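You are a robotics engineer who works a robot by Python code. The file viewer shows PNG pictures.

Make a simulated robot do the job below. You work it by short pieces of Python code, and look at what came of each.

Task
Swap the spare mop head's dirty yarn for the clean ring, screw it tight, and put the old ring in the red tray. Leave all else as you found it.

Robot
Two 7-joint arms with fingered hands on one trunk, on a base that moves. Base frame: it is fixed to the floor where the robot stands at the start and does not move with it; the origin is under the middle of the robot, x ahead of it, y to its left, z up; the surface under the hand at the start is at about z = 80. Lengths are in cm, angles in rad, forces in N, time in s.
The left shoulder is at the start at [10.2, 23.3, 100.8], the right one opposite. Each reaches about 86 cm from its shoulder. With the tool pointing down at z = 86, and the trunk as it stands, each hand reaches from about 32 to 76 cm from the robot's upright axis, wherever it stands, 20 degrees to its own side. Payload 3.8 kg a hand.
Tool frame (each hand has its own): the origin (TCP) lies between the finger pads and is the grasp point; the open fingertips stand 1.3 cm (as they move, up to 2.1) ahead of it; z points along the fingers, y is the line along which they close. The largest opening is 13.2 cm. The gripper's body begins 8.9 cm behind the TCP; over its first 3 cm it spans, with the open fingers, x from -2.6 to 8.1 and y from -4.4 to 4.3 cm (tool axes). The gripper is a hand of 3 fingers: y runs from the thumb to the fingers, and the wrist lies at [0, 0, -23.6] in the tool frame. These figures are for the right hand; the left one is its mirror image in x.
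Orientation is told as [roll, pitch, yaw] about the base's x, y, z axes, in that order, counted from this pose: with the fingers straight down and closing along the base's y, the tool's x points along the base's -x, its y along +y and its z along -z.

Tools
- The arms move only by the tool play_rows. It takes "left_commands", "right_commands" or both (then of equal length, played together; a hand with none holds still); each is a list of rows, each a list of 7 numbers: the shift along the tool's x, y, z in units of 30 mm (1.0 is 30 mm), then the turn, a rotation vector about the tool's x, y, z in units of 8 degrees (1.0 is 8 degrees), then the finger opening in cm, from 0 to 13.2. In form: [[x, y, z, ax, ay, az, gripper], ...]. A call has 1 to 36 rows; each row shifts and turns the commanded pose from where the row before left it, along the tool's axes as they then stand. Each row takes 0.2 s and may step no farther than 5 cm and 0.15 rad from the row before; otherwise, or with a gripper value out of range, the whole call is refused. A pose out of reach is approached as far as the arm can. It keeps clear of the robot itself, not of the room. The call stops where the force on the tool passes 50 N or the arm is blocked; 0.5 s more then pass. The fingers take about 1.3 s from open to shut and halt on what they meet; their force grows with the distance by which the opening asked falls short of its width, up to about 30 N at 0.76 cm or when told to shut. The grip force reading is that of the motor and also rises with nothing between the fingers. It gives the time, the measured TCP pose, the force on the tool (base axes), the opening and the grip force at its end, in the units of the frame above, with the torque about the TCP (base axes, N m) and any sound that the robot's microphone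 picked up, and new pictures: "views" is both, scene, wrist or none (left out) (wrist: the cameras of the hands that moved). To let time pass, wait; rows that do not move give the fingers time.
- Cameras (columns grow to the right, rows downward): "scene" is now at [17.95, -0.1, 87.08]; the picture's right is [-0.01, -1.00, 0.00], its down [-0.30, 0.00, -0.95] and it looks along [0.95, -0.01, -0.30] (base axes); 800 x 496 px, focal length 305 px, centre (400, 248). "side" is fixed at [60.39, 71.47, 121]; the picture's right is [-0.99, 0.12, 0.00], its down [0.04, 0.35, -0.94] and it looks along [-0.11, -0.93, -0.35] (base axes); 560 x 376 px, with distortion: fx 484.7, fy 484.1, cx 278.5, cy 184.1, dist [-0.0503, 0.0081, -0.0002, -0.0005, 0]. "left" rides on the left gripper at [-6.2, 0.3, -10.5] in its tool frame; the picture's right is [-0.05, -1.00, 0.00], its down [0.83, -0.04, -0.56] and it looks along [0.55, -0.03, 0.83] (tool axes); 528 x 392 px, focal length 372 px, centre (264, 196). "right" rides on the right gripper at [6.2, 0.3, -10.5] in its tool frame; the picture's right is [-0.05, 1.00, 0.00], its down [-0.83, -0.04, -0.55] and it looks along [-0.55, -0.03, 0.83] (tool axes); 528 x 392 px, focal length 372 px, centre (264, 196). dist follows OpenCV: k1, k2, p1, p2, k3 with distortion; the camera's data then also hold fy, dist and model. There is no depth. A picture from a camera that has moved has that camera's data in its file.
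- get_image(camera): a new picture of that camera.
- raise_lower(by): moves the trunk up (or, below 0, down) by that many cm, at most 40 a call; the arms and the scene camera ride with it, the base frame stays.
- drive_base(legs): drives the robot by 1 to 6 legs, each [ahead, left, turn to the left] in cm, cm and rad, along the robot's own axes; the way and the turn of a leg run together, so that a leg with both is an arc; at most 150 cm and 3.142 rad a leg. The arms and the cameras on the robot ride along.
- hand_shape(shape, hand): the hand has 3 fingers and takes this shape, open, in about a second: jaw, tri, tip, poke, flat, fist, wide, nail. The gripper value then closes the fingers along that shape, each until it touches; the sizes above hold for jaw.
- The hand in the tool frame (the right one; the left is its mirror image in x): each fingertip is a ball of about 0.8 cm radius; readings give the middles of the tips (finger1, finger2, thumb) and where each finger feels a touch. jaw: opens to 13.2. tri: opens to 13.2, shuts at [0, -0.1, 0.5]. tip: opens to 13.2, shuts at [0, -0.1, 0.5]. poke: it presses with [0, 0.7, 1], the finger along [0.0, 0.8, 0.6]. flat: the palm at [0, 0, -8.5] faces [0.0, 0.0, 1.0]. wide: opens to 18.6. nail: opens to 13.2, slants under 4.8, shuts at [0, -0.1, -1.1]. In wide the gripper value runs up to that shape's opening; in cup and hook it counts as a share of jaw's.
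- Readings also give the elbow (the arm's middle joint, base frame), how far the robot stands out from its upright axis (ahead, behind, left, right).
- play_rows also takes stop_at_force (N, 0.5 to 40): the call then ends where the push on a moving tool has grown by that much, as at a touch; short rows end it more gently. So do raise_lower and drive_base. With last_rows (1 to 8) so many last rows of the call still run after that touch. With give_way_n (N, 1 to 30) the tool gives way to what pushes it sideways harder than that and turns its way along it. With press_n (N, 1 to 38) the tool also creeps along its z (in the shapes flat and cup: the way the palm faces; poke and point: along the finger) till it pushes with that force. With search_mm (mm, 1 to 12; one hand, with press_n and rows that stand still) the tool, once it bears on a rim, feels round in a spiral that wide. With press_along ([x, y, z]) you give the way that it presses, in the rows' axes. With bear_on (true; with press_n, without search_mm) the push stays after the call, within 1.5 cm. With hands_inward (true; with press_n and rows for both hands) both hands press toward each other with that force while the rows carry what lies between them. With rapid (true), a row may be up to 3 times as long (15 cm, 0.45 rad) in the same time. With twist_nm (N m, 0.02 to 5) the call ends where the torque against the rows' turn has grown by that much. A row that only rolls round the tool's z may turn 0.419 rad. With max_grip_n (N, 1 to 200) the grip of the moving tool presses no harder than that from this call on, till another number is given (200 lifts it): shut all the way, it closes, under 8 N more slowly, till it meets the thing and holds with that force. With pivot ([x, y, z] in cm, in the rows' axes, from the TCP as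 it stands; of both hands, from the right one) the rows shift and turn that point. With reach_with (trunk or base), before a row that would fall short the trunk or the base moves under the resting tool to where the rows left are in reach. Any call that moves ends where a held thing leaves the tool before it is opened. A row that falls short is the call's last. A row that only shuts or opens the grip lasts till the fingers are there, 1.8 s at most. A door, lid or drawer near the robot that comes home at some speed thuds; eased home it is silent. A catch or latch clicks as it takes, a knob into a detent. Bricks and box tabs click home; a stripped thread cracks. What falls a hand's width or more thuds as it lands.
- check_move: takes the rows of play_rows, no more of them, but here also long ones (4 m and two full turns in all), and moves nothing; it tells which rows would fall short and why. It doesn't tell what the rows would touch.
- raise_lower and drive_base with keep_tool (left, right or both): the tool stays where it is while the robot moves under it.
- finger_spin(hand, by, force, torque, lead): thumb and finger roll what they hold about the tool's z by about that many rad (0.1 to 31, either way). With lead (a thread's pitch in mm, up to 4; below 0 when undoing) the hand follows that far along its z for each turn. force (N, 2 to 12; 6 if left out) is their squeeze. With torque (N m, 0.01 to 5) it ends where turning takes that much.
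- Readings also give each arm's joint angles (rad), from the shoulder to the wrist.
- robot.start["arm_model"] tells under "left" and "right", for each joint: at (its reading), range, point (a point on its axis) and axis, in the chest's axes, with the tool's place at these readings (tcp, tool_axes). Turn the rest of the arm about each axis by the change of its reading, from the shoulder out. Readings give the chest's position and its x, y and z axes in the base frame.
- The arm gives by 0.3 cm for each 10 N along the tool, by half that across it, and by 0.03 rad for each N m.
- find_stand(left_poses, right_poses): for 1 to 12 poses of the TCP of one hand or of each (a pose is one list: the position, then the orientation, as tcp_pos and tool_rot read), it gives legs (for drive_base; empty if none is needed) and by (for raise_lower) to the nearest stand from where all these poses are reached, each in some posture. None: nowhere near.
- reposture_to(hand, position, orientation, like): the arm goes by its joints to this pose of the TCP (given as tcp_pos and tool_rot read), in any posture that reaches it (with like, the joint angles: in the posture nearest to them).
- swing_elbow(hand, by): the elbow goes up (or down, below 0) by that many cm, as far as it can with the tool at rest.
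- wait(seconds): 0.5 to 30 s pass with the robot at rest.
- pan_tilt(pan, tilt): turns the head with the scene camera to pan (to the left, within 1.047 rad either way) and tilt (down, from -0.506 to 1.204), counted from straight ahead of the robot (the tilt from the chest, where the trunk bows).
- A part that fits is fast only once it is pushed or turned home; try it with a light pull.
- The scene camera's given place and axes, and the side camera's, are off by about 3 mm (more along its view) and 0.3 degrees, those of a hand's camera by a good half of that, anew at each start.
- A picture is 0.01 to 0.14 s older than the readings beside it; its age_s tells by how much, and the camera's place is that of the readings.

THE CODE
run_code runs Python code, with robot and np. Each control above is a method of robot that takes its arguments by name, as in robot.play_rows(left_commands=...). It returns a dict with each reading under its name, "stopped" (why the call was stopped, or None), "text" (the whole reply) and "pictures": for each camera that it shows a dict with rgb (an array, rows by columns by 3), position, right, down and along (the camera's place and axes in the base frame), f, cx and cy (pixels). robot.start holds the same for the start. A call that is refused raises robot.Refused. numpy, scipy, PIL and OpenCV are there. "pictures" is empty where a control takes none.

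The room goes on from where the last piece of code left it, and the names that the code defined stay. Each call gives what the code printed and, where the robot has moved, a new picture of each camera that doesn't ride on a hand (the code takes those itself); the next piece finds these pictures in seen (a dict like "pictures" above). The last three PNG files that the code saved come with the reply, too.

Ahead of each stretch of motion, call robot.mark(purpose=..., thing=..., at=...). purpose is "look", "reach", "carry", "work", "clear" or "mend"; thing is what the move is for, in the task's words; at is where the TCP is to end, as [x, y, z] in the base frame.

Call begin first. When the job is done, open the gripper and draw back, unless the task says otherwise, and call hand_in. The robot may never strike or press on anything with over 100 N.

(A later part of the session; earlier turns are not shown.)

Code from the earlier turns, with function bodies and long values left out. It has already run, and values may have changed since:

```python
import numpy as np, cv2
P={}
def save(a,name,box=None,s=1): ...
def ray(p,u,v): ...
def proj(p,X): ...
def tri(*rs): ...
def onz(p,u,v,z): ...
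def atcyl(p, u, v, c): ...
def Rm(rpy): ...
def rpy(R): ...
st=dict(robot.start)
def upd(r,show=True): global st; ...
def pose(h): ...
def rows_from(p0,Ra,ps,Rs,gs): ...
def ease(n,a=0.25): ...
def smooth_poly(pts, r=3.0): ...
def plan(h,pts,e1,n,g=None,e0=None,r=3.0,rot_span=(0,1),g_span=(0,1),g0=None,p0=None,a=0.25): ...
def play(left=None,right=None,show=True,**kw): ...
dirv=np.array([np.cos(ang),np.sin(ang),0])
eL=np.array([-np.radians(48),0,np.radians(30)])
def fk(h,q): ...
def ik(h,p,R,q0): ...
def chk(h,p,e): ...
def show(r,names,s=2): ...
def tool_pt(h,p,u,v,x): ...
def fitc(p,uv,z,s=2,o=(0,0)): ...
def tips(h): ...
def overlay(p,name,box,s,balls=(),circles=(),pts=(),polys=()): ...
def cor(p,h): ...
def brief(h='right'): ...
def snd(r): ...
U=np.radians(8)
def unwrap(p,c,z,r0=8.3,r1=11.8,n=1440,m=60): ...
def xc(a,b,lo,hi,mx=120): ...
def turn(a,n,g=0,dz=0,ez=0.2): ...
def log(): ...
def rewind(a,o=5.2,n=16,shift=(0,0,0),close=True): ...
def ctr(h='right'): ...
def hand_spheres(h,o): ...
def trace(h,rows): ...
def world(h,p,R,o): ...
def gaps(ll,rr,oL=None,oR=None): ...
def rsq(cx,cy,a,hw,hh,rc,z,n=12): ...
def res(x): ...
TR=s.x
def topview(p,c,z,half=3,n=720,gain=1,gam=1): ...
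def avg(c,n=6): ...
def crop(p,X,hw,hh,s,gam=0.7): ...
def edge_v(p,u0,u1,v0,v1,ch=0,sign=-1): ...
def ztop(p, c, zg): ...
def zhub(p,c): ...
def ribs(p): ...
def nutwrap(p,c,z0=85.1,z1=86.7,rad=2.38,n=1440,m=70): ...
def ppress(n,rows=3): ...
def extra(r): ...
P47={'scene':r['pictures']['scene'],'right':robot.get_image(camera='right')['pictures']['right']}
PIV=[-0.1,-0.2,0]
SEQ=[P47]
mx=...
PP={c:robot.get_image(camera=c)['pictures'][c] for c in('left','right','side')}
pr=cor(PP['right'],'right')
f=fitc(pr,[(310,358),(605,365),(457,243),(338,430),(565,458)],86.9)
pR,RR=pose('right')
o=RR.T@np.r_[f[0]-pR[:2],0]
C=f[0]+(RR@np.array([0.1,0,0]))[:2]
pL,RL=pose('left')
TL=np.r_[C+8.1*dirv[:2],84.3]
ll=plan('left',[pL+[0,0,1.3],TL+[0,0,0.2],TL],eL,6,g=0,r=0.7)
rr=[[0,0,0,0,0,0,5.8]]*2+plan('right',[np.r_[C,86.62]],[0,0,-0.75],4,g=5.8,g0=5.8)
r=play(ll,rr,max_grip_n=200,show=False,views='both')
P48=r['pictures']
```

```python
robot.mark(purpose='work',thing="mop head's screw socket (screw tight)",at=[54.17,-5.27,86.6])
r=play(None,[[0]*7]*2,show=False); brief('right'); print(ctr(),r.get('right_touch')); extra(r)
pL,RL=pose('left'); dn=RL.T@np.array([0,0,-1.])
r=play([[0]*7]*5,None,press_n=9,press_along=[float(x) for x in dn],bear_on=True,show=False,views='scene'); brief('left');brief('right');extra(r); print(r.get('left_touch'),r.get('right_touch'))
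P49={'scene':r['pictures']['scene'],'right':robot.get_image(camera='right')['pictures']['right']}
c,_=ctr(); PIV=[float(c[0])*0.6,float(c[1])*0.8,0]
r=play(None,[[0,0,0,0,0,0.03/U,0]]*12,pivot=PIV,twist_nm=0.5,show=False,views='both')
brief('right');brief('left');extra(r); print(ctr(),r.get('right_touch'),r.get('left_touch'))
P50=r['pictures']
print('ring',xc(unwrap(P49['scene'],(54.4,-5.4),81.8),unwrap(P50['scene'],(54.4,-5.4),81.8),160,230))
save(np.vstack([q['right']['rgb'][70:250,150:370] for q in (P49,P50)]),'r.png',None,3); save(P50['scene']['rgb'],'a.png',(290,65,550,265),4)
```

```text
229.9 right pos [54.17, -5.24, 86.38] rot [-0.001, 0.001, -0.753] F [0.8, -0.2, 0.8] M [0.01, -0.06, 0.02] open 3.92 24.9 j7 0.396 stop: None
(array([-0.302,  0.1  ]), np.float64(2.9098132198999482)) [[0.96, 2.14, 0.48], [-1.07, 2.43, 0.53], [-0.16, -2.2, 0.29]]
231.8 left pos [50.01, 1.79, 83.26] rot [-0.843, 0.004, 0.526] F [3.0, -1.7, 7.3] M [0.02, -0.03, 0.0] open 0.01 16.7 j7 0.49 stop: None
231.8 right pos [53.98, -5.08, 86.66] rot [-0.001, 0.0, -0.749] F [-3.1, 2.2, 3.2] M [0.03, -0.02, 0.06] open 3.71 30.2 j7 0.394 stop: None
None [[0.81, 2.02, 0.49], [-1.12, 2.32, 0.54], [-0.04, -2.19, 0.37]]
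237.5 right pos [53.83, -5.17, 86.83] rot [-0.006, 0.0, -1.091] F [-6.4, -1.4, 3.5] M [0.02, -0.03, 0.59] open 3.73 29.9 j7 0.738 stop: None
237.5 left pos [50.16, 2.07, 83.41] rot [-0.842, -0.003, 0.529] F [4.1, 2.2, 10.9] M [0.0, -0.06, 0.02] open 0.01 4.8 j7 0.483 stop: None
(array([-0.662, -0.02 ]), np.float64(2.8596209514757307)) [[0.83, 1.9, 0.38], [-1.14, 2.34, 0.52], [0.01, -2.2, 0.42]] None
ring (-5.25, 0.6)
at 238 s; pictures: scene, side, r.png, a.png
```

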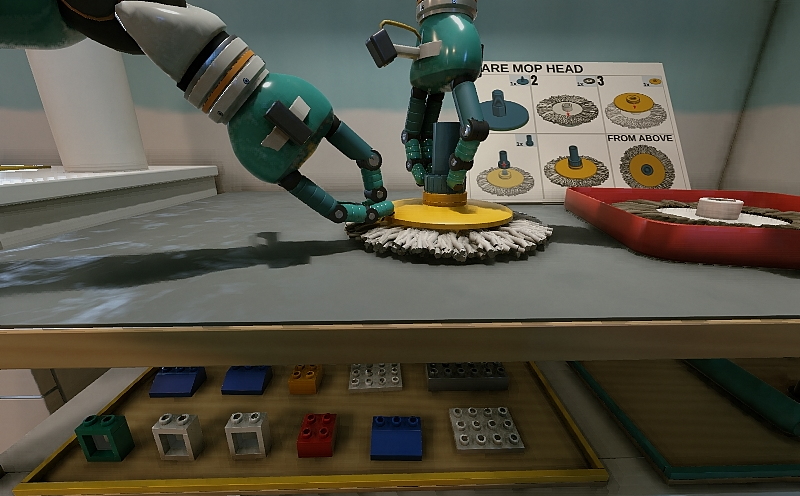

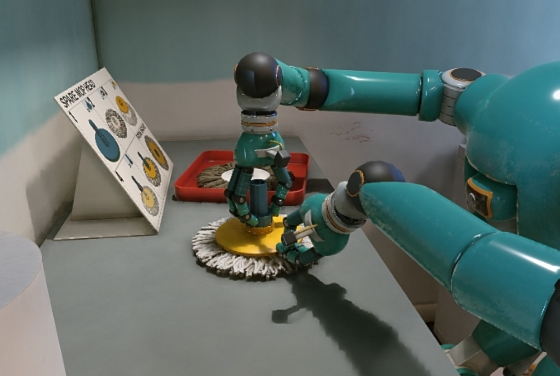

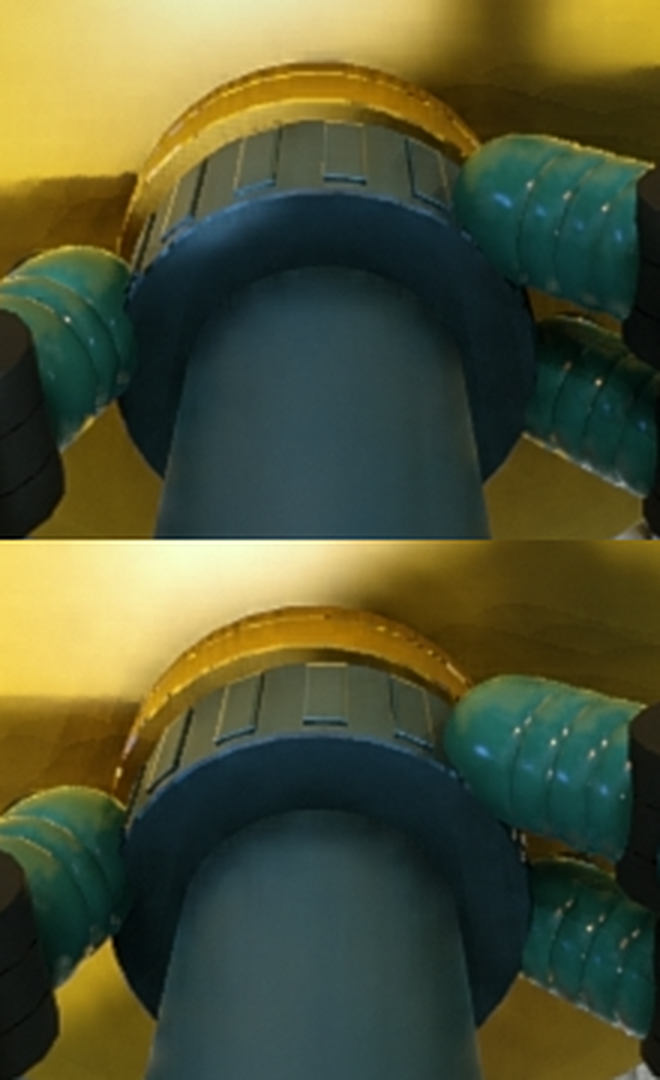

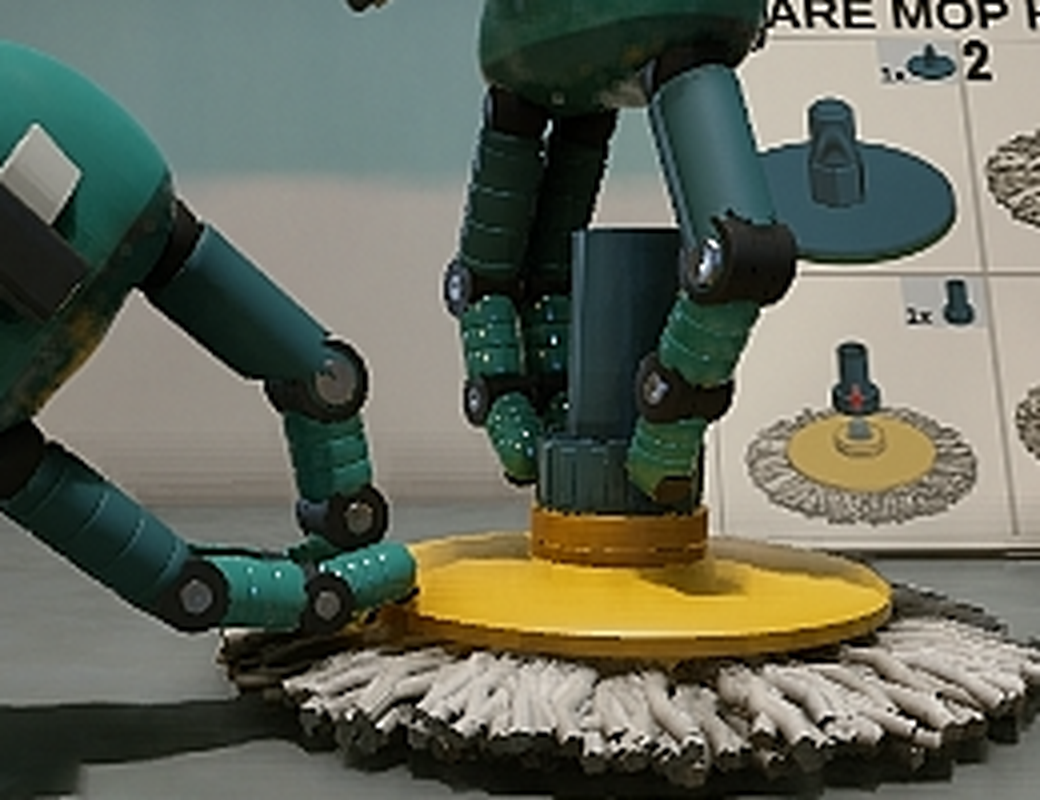

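```python
pL,RL=pose('left'); pR,RR=pose('right'); eR=st['right_tool_rot']
up=lambda R,d:[float(x) for x in R.T@np.array([0,0,d])/3]
l0=[[*up(RL,0.3),0,0,0,0],[*up(RL,0.6),0,0,0,0],[*up(RL,0.7),0,0,0,0]]
r0=[[0]*7,[0]*7,[0,0,0,0,0,0,6.4]]
ll=l0+plan('left',[pL+np.r_[3*dirv[:2],7],[47,22,97]],[0,0,0.3],18,g=10,g0=0,p0=pL+[0,0,1.6],r=4,rot_span=(0.2,1),g_span=(0.45,0.9))
rr=r0+plan('right',[np.r_[pR[:2],97.5],[46,-20,98]],[0,0,-0.6],18,g=10,g0=6.4,r=2.5,rot_span=(0.45,1),g_span=(0.4,0.9))
for a,b in zip(trace('left',ll),trace('right',rr)):
    Bq,rb=world('right',*b); q=np.c_[np.full(8,53.8),np.full(8,-5.3),np.linspace(87.5,92.0,8)]
    print(np.round(a[0],1),np.round(b[0],1),round((np.linalg.norm(Bq[:,None]-q[None],axis=2)-rb[:,None]).min()-1.55,1))
print(gaps(ll,rr)); print(robot.check_move(left_commands=ll,right_commands=rr)['text'])
```

```text
[50.2  2.1 83.7] [53.8 -5.2 86.8] -1.6
[50.2  2.1 84.3] [53.8 -5.2 86.8] -1.6
[50.2  2.1 85. ] [53.8 -5.2 86.8] 0.3
[50.1  2.2 85.3] [53.8 -5.2 87.2] 0.6
[49.9  2.5 85.9] [53.8 -5.2 87.9] 1.4
[49.6  3.  86.9] [53.8 -5.2 89.1] 1.6
[49.3  3.6 88.1] [53.8 -5.2 90.7] 1.6
[48.9  4.7 89.4] [53.8 -5.2 92.5] 1.6
[48.6  6.  90.5] [53.8 -5.2 94.4] 2.0
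[48.4  7.4 91.4] [53.7 -5.4 96.3] 3.2
[48.2  9.  92.1] [53.1 -6.6 97.5] 3.4
[48.1 10.6 92.7] [52.2 -8.3 97.6] 3.0
[47.9 12.3 93.3] [51.3 -9.9 97.7] 2.9
[47.8 13.9 93.9] [ 50.4 -11.6  97.7] 3.4
[47.6 15.5 94.5] [ 49.5 -13.3  97.8] 4.2
[47.5 17.1 95.1] [ 48.7 -14.9  97.8] 5.4
[47.3 18.7 95.8] [ 47.8 -16.6  97.9] 6.7
[47.2 20.  96.3] [ 47.1 -18.   97.9] 7.8
[47.1 21.1 96.6] [ 46.5 -19.   98. ] 8.6
[47.  21.7 96.9] [ 46.2 -19.7  98. ] 9.3
[47. 22. 97.] [ 46. -20.  98.] 9.6
(array([ 4.8,  4.2,  3.6,  3.7,  4. ,  4.5,  5.1,  6. ,  7.1,  8.6, 10.4,
       11.6, 13.6, 16. , 18.6, 21.3, 23.6, 25.3, 26.5, 27.4, 27.8]), array([82.4, 83. , 83.7, 83.9, 84.6, 85.5, 86.7, 88. , 89.2, 90. , 90.7,
       90.7, 91. , 91.5, 92.1, 92.7, 93.5, 94.2, 94.9, 95.4, 95.6]))
every row is in reach
left fingertips at the last pose, as now bent (base frame): [[48.4, 21.5, 96.3], [46.1, 20.8, 96.4], [46.9, 22.1, 96.4]]
right fingertips at the last pose, as now bent (base frame): [[46.3, -17.3, 97.3], [48.6, -18.2, 97.2], [44.4, -22.1, 97.3]]
at 241 s; pictures: scene, side
```

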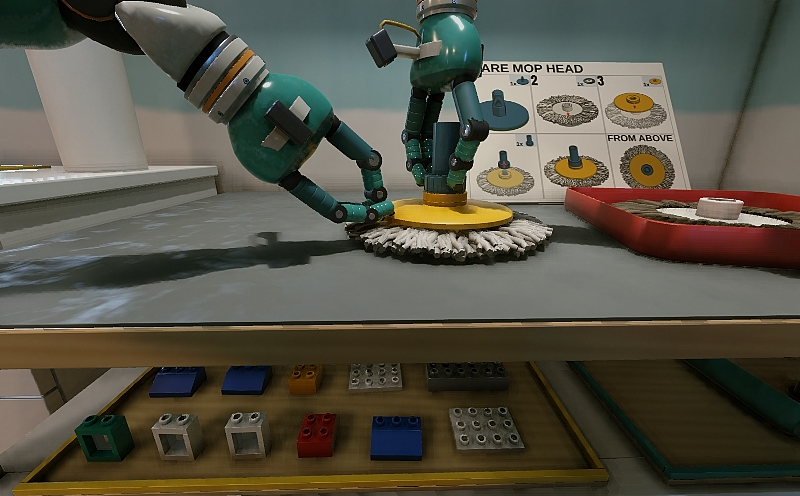

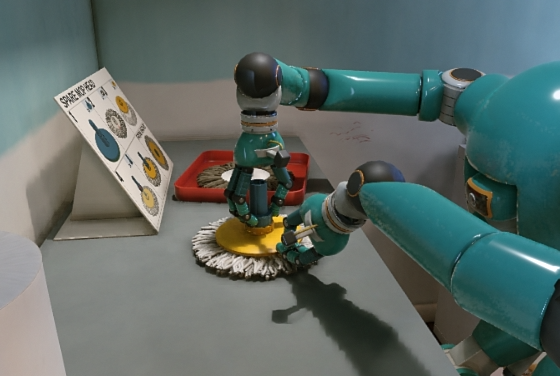

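```python
ll2=[[*up(RL,0.4),0,0,0,0]]+ll[:3]+[[*up(RL,0.3),0,0,0,0]]+ll[3:]
rr2=[[0]*7]+rr[:3]+[[0,0,0,0,0,0,6.4]]+rr[3:]
robot.mark(purpose='clear',thing='mop head',at=[46,-20,98])
r=play(ll2,rr2,show=False,views='both'); brief('left');brief('right');extra(r)
SF,DF=avg('scene',4),avg('side',4)
save(SF['rgb'],'a.png',(325,105,565,275),5); save(DF['rgb'],'b.png',(160,135,360,295),6)
cF,_=tri(ray(SF,445,124),ray(DF,261,185)); print(cF)
```

```text
246.3 left pos [47.09, 21.92, 97.39] rot [0.007, 0.006, 0.296] F [0.1, -0.2, 0.8] M [0.02, -0.02, -0.02] open 9.31 0.0 j7 -0.18 stop: None
246.3 right pos [45.87, -19.64, 97.74] rot [0.005, -0.007, -0.621] F [-0.5, 0.2, 0.4] M [0.0, 0.01, 0.01] open 9.93 0.1 j7 0.223 stop: None
[53.927 -5.361 91.97 ]
at 246 s; pictures: scene, side, a.png, b.png
```

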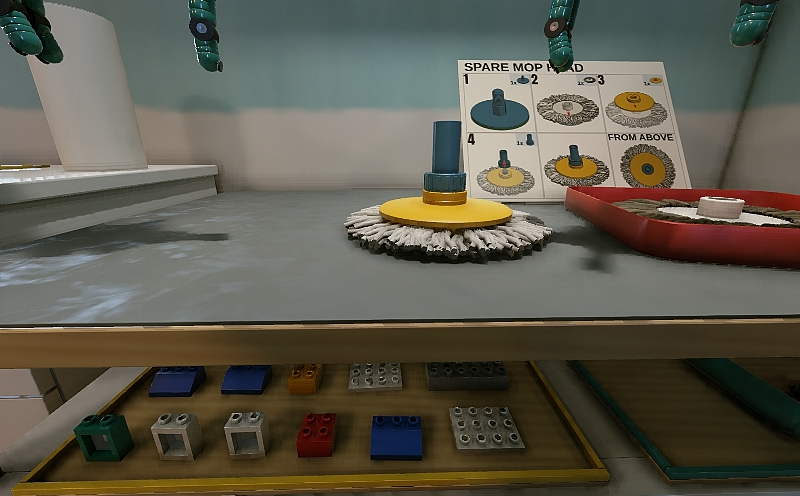

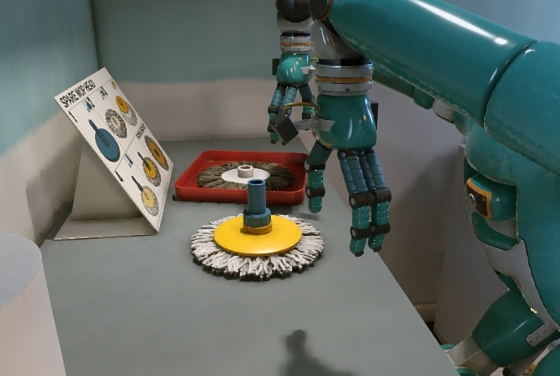

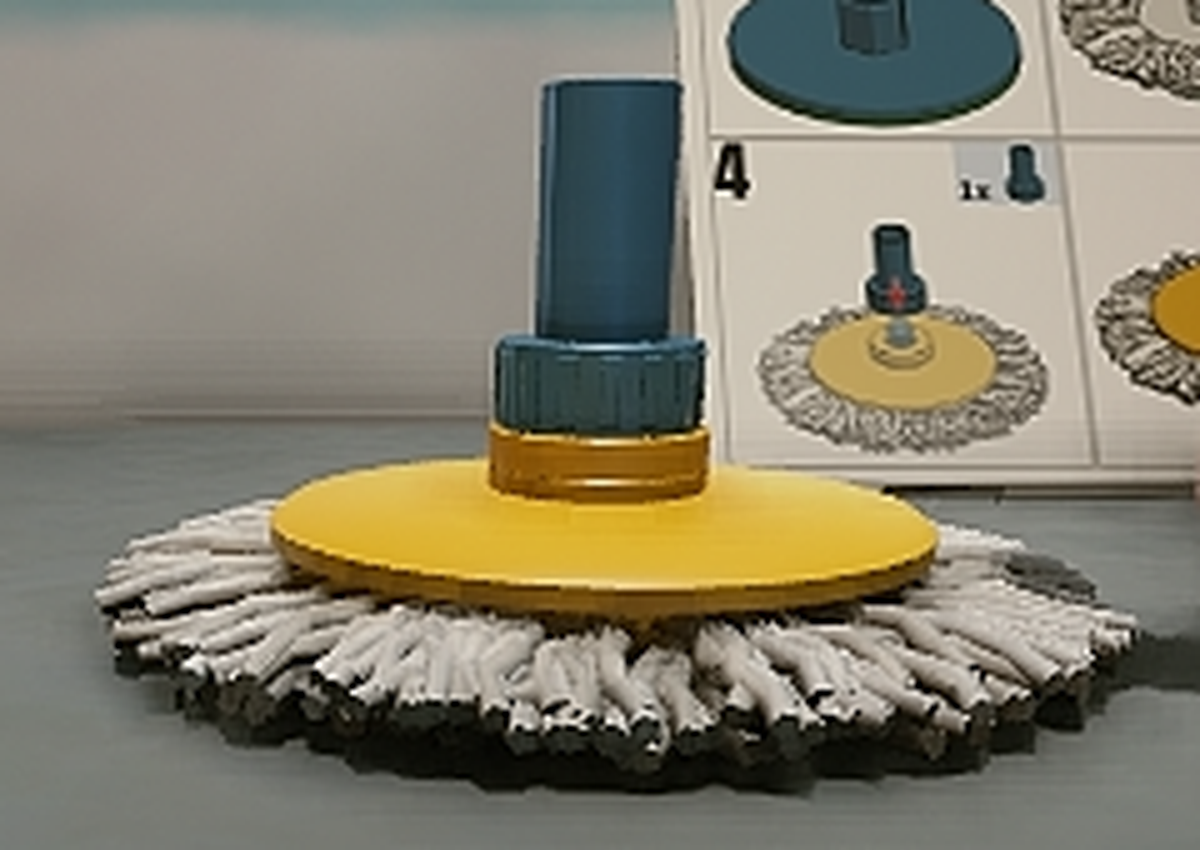

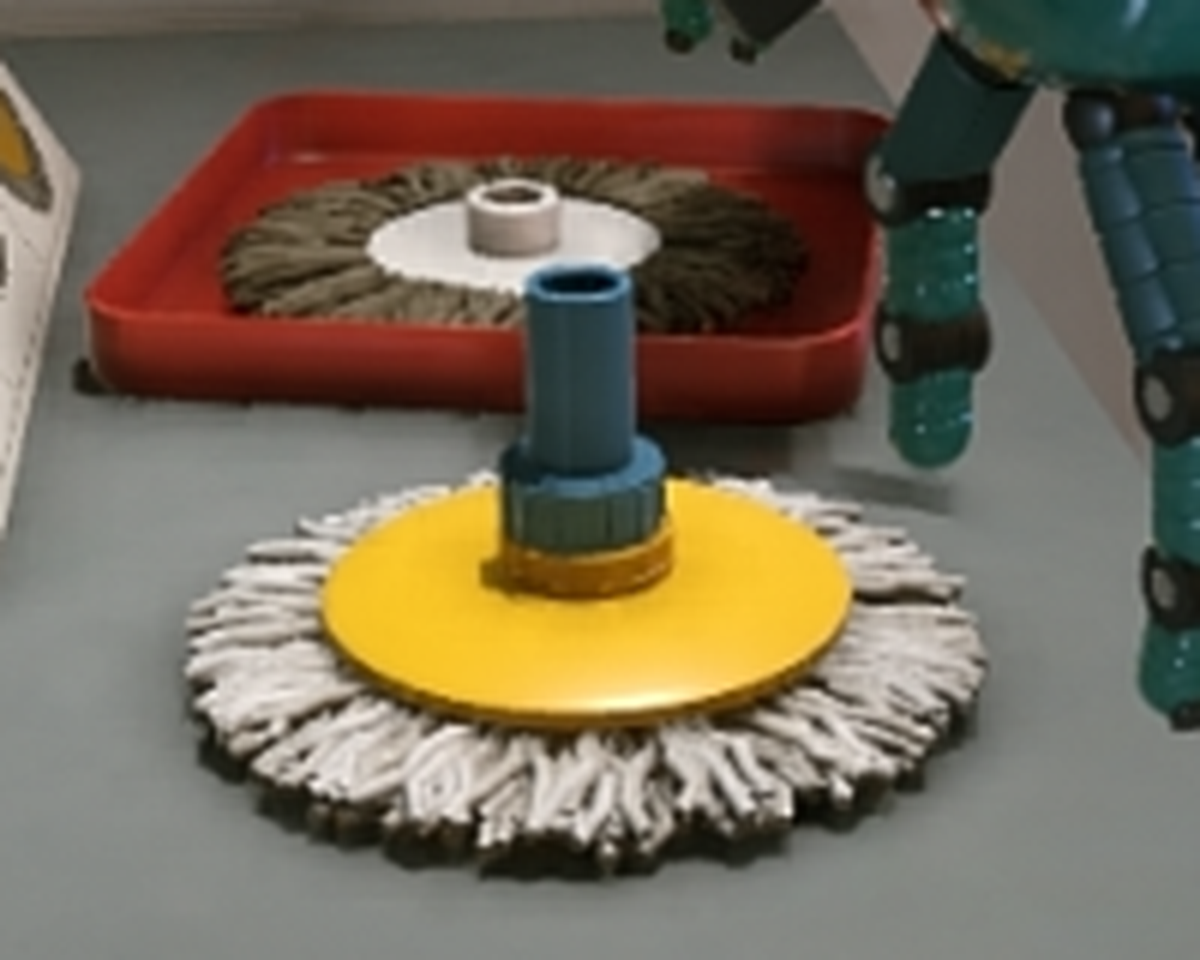

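```python
X,e=tri(ray(SF,325+612/5,105+84/5),ray(DF,160+578/6,135+283/6)); print(X,e,'moved',np.linalg.norm(X[:2]-[55.587,-3.489]))
print(ztop(SF,X[:2],92.3),ztop(P['scene'],np.array([55.587,-3.489]),92.3))
print(tri(ray(SF,720,198),ray(DF,160+513/6,135+193/6)),TR[:2])
```

```text
[54.69  -5.752 92.312] [0.016, 0.016] moved 2.434542907563197
92.27944229482841 92.27741521649138
(array([ 54.769, -39.251,  83.81 ]), [0.002, 0.002]) [ 54.367 -39.725]
at 246 s; pictures: none, as the robot has not moved
```

Request:
hand_in()

```text
Handed in.
```

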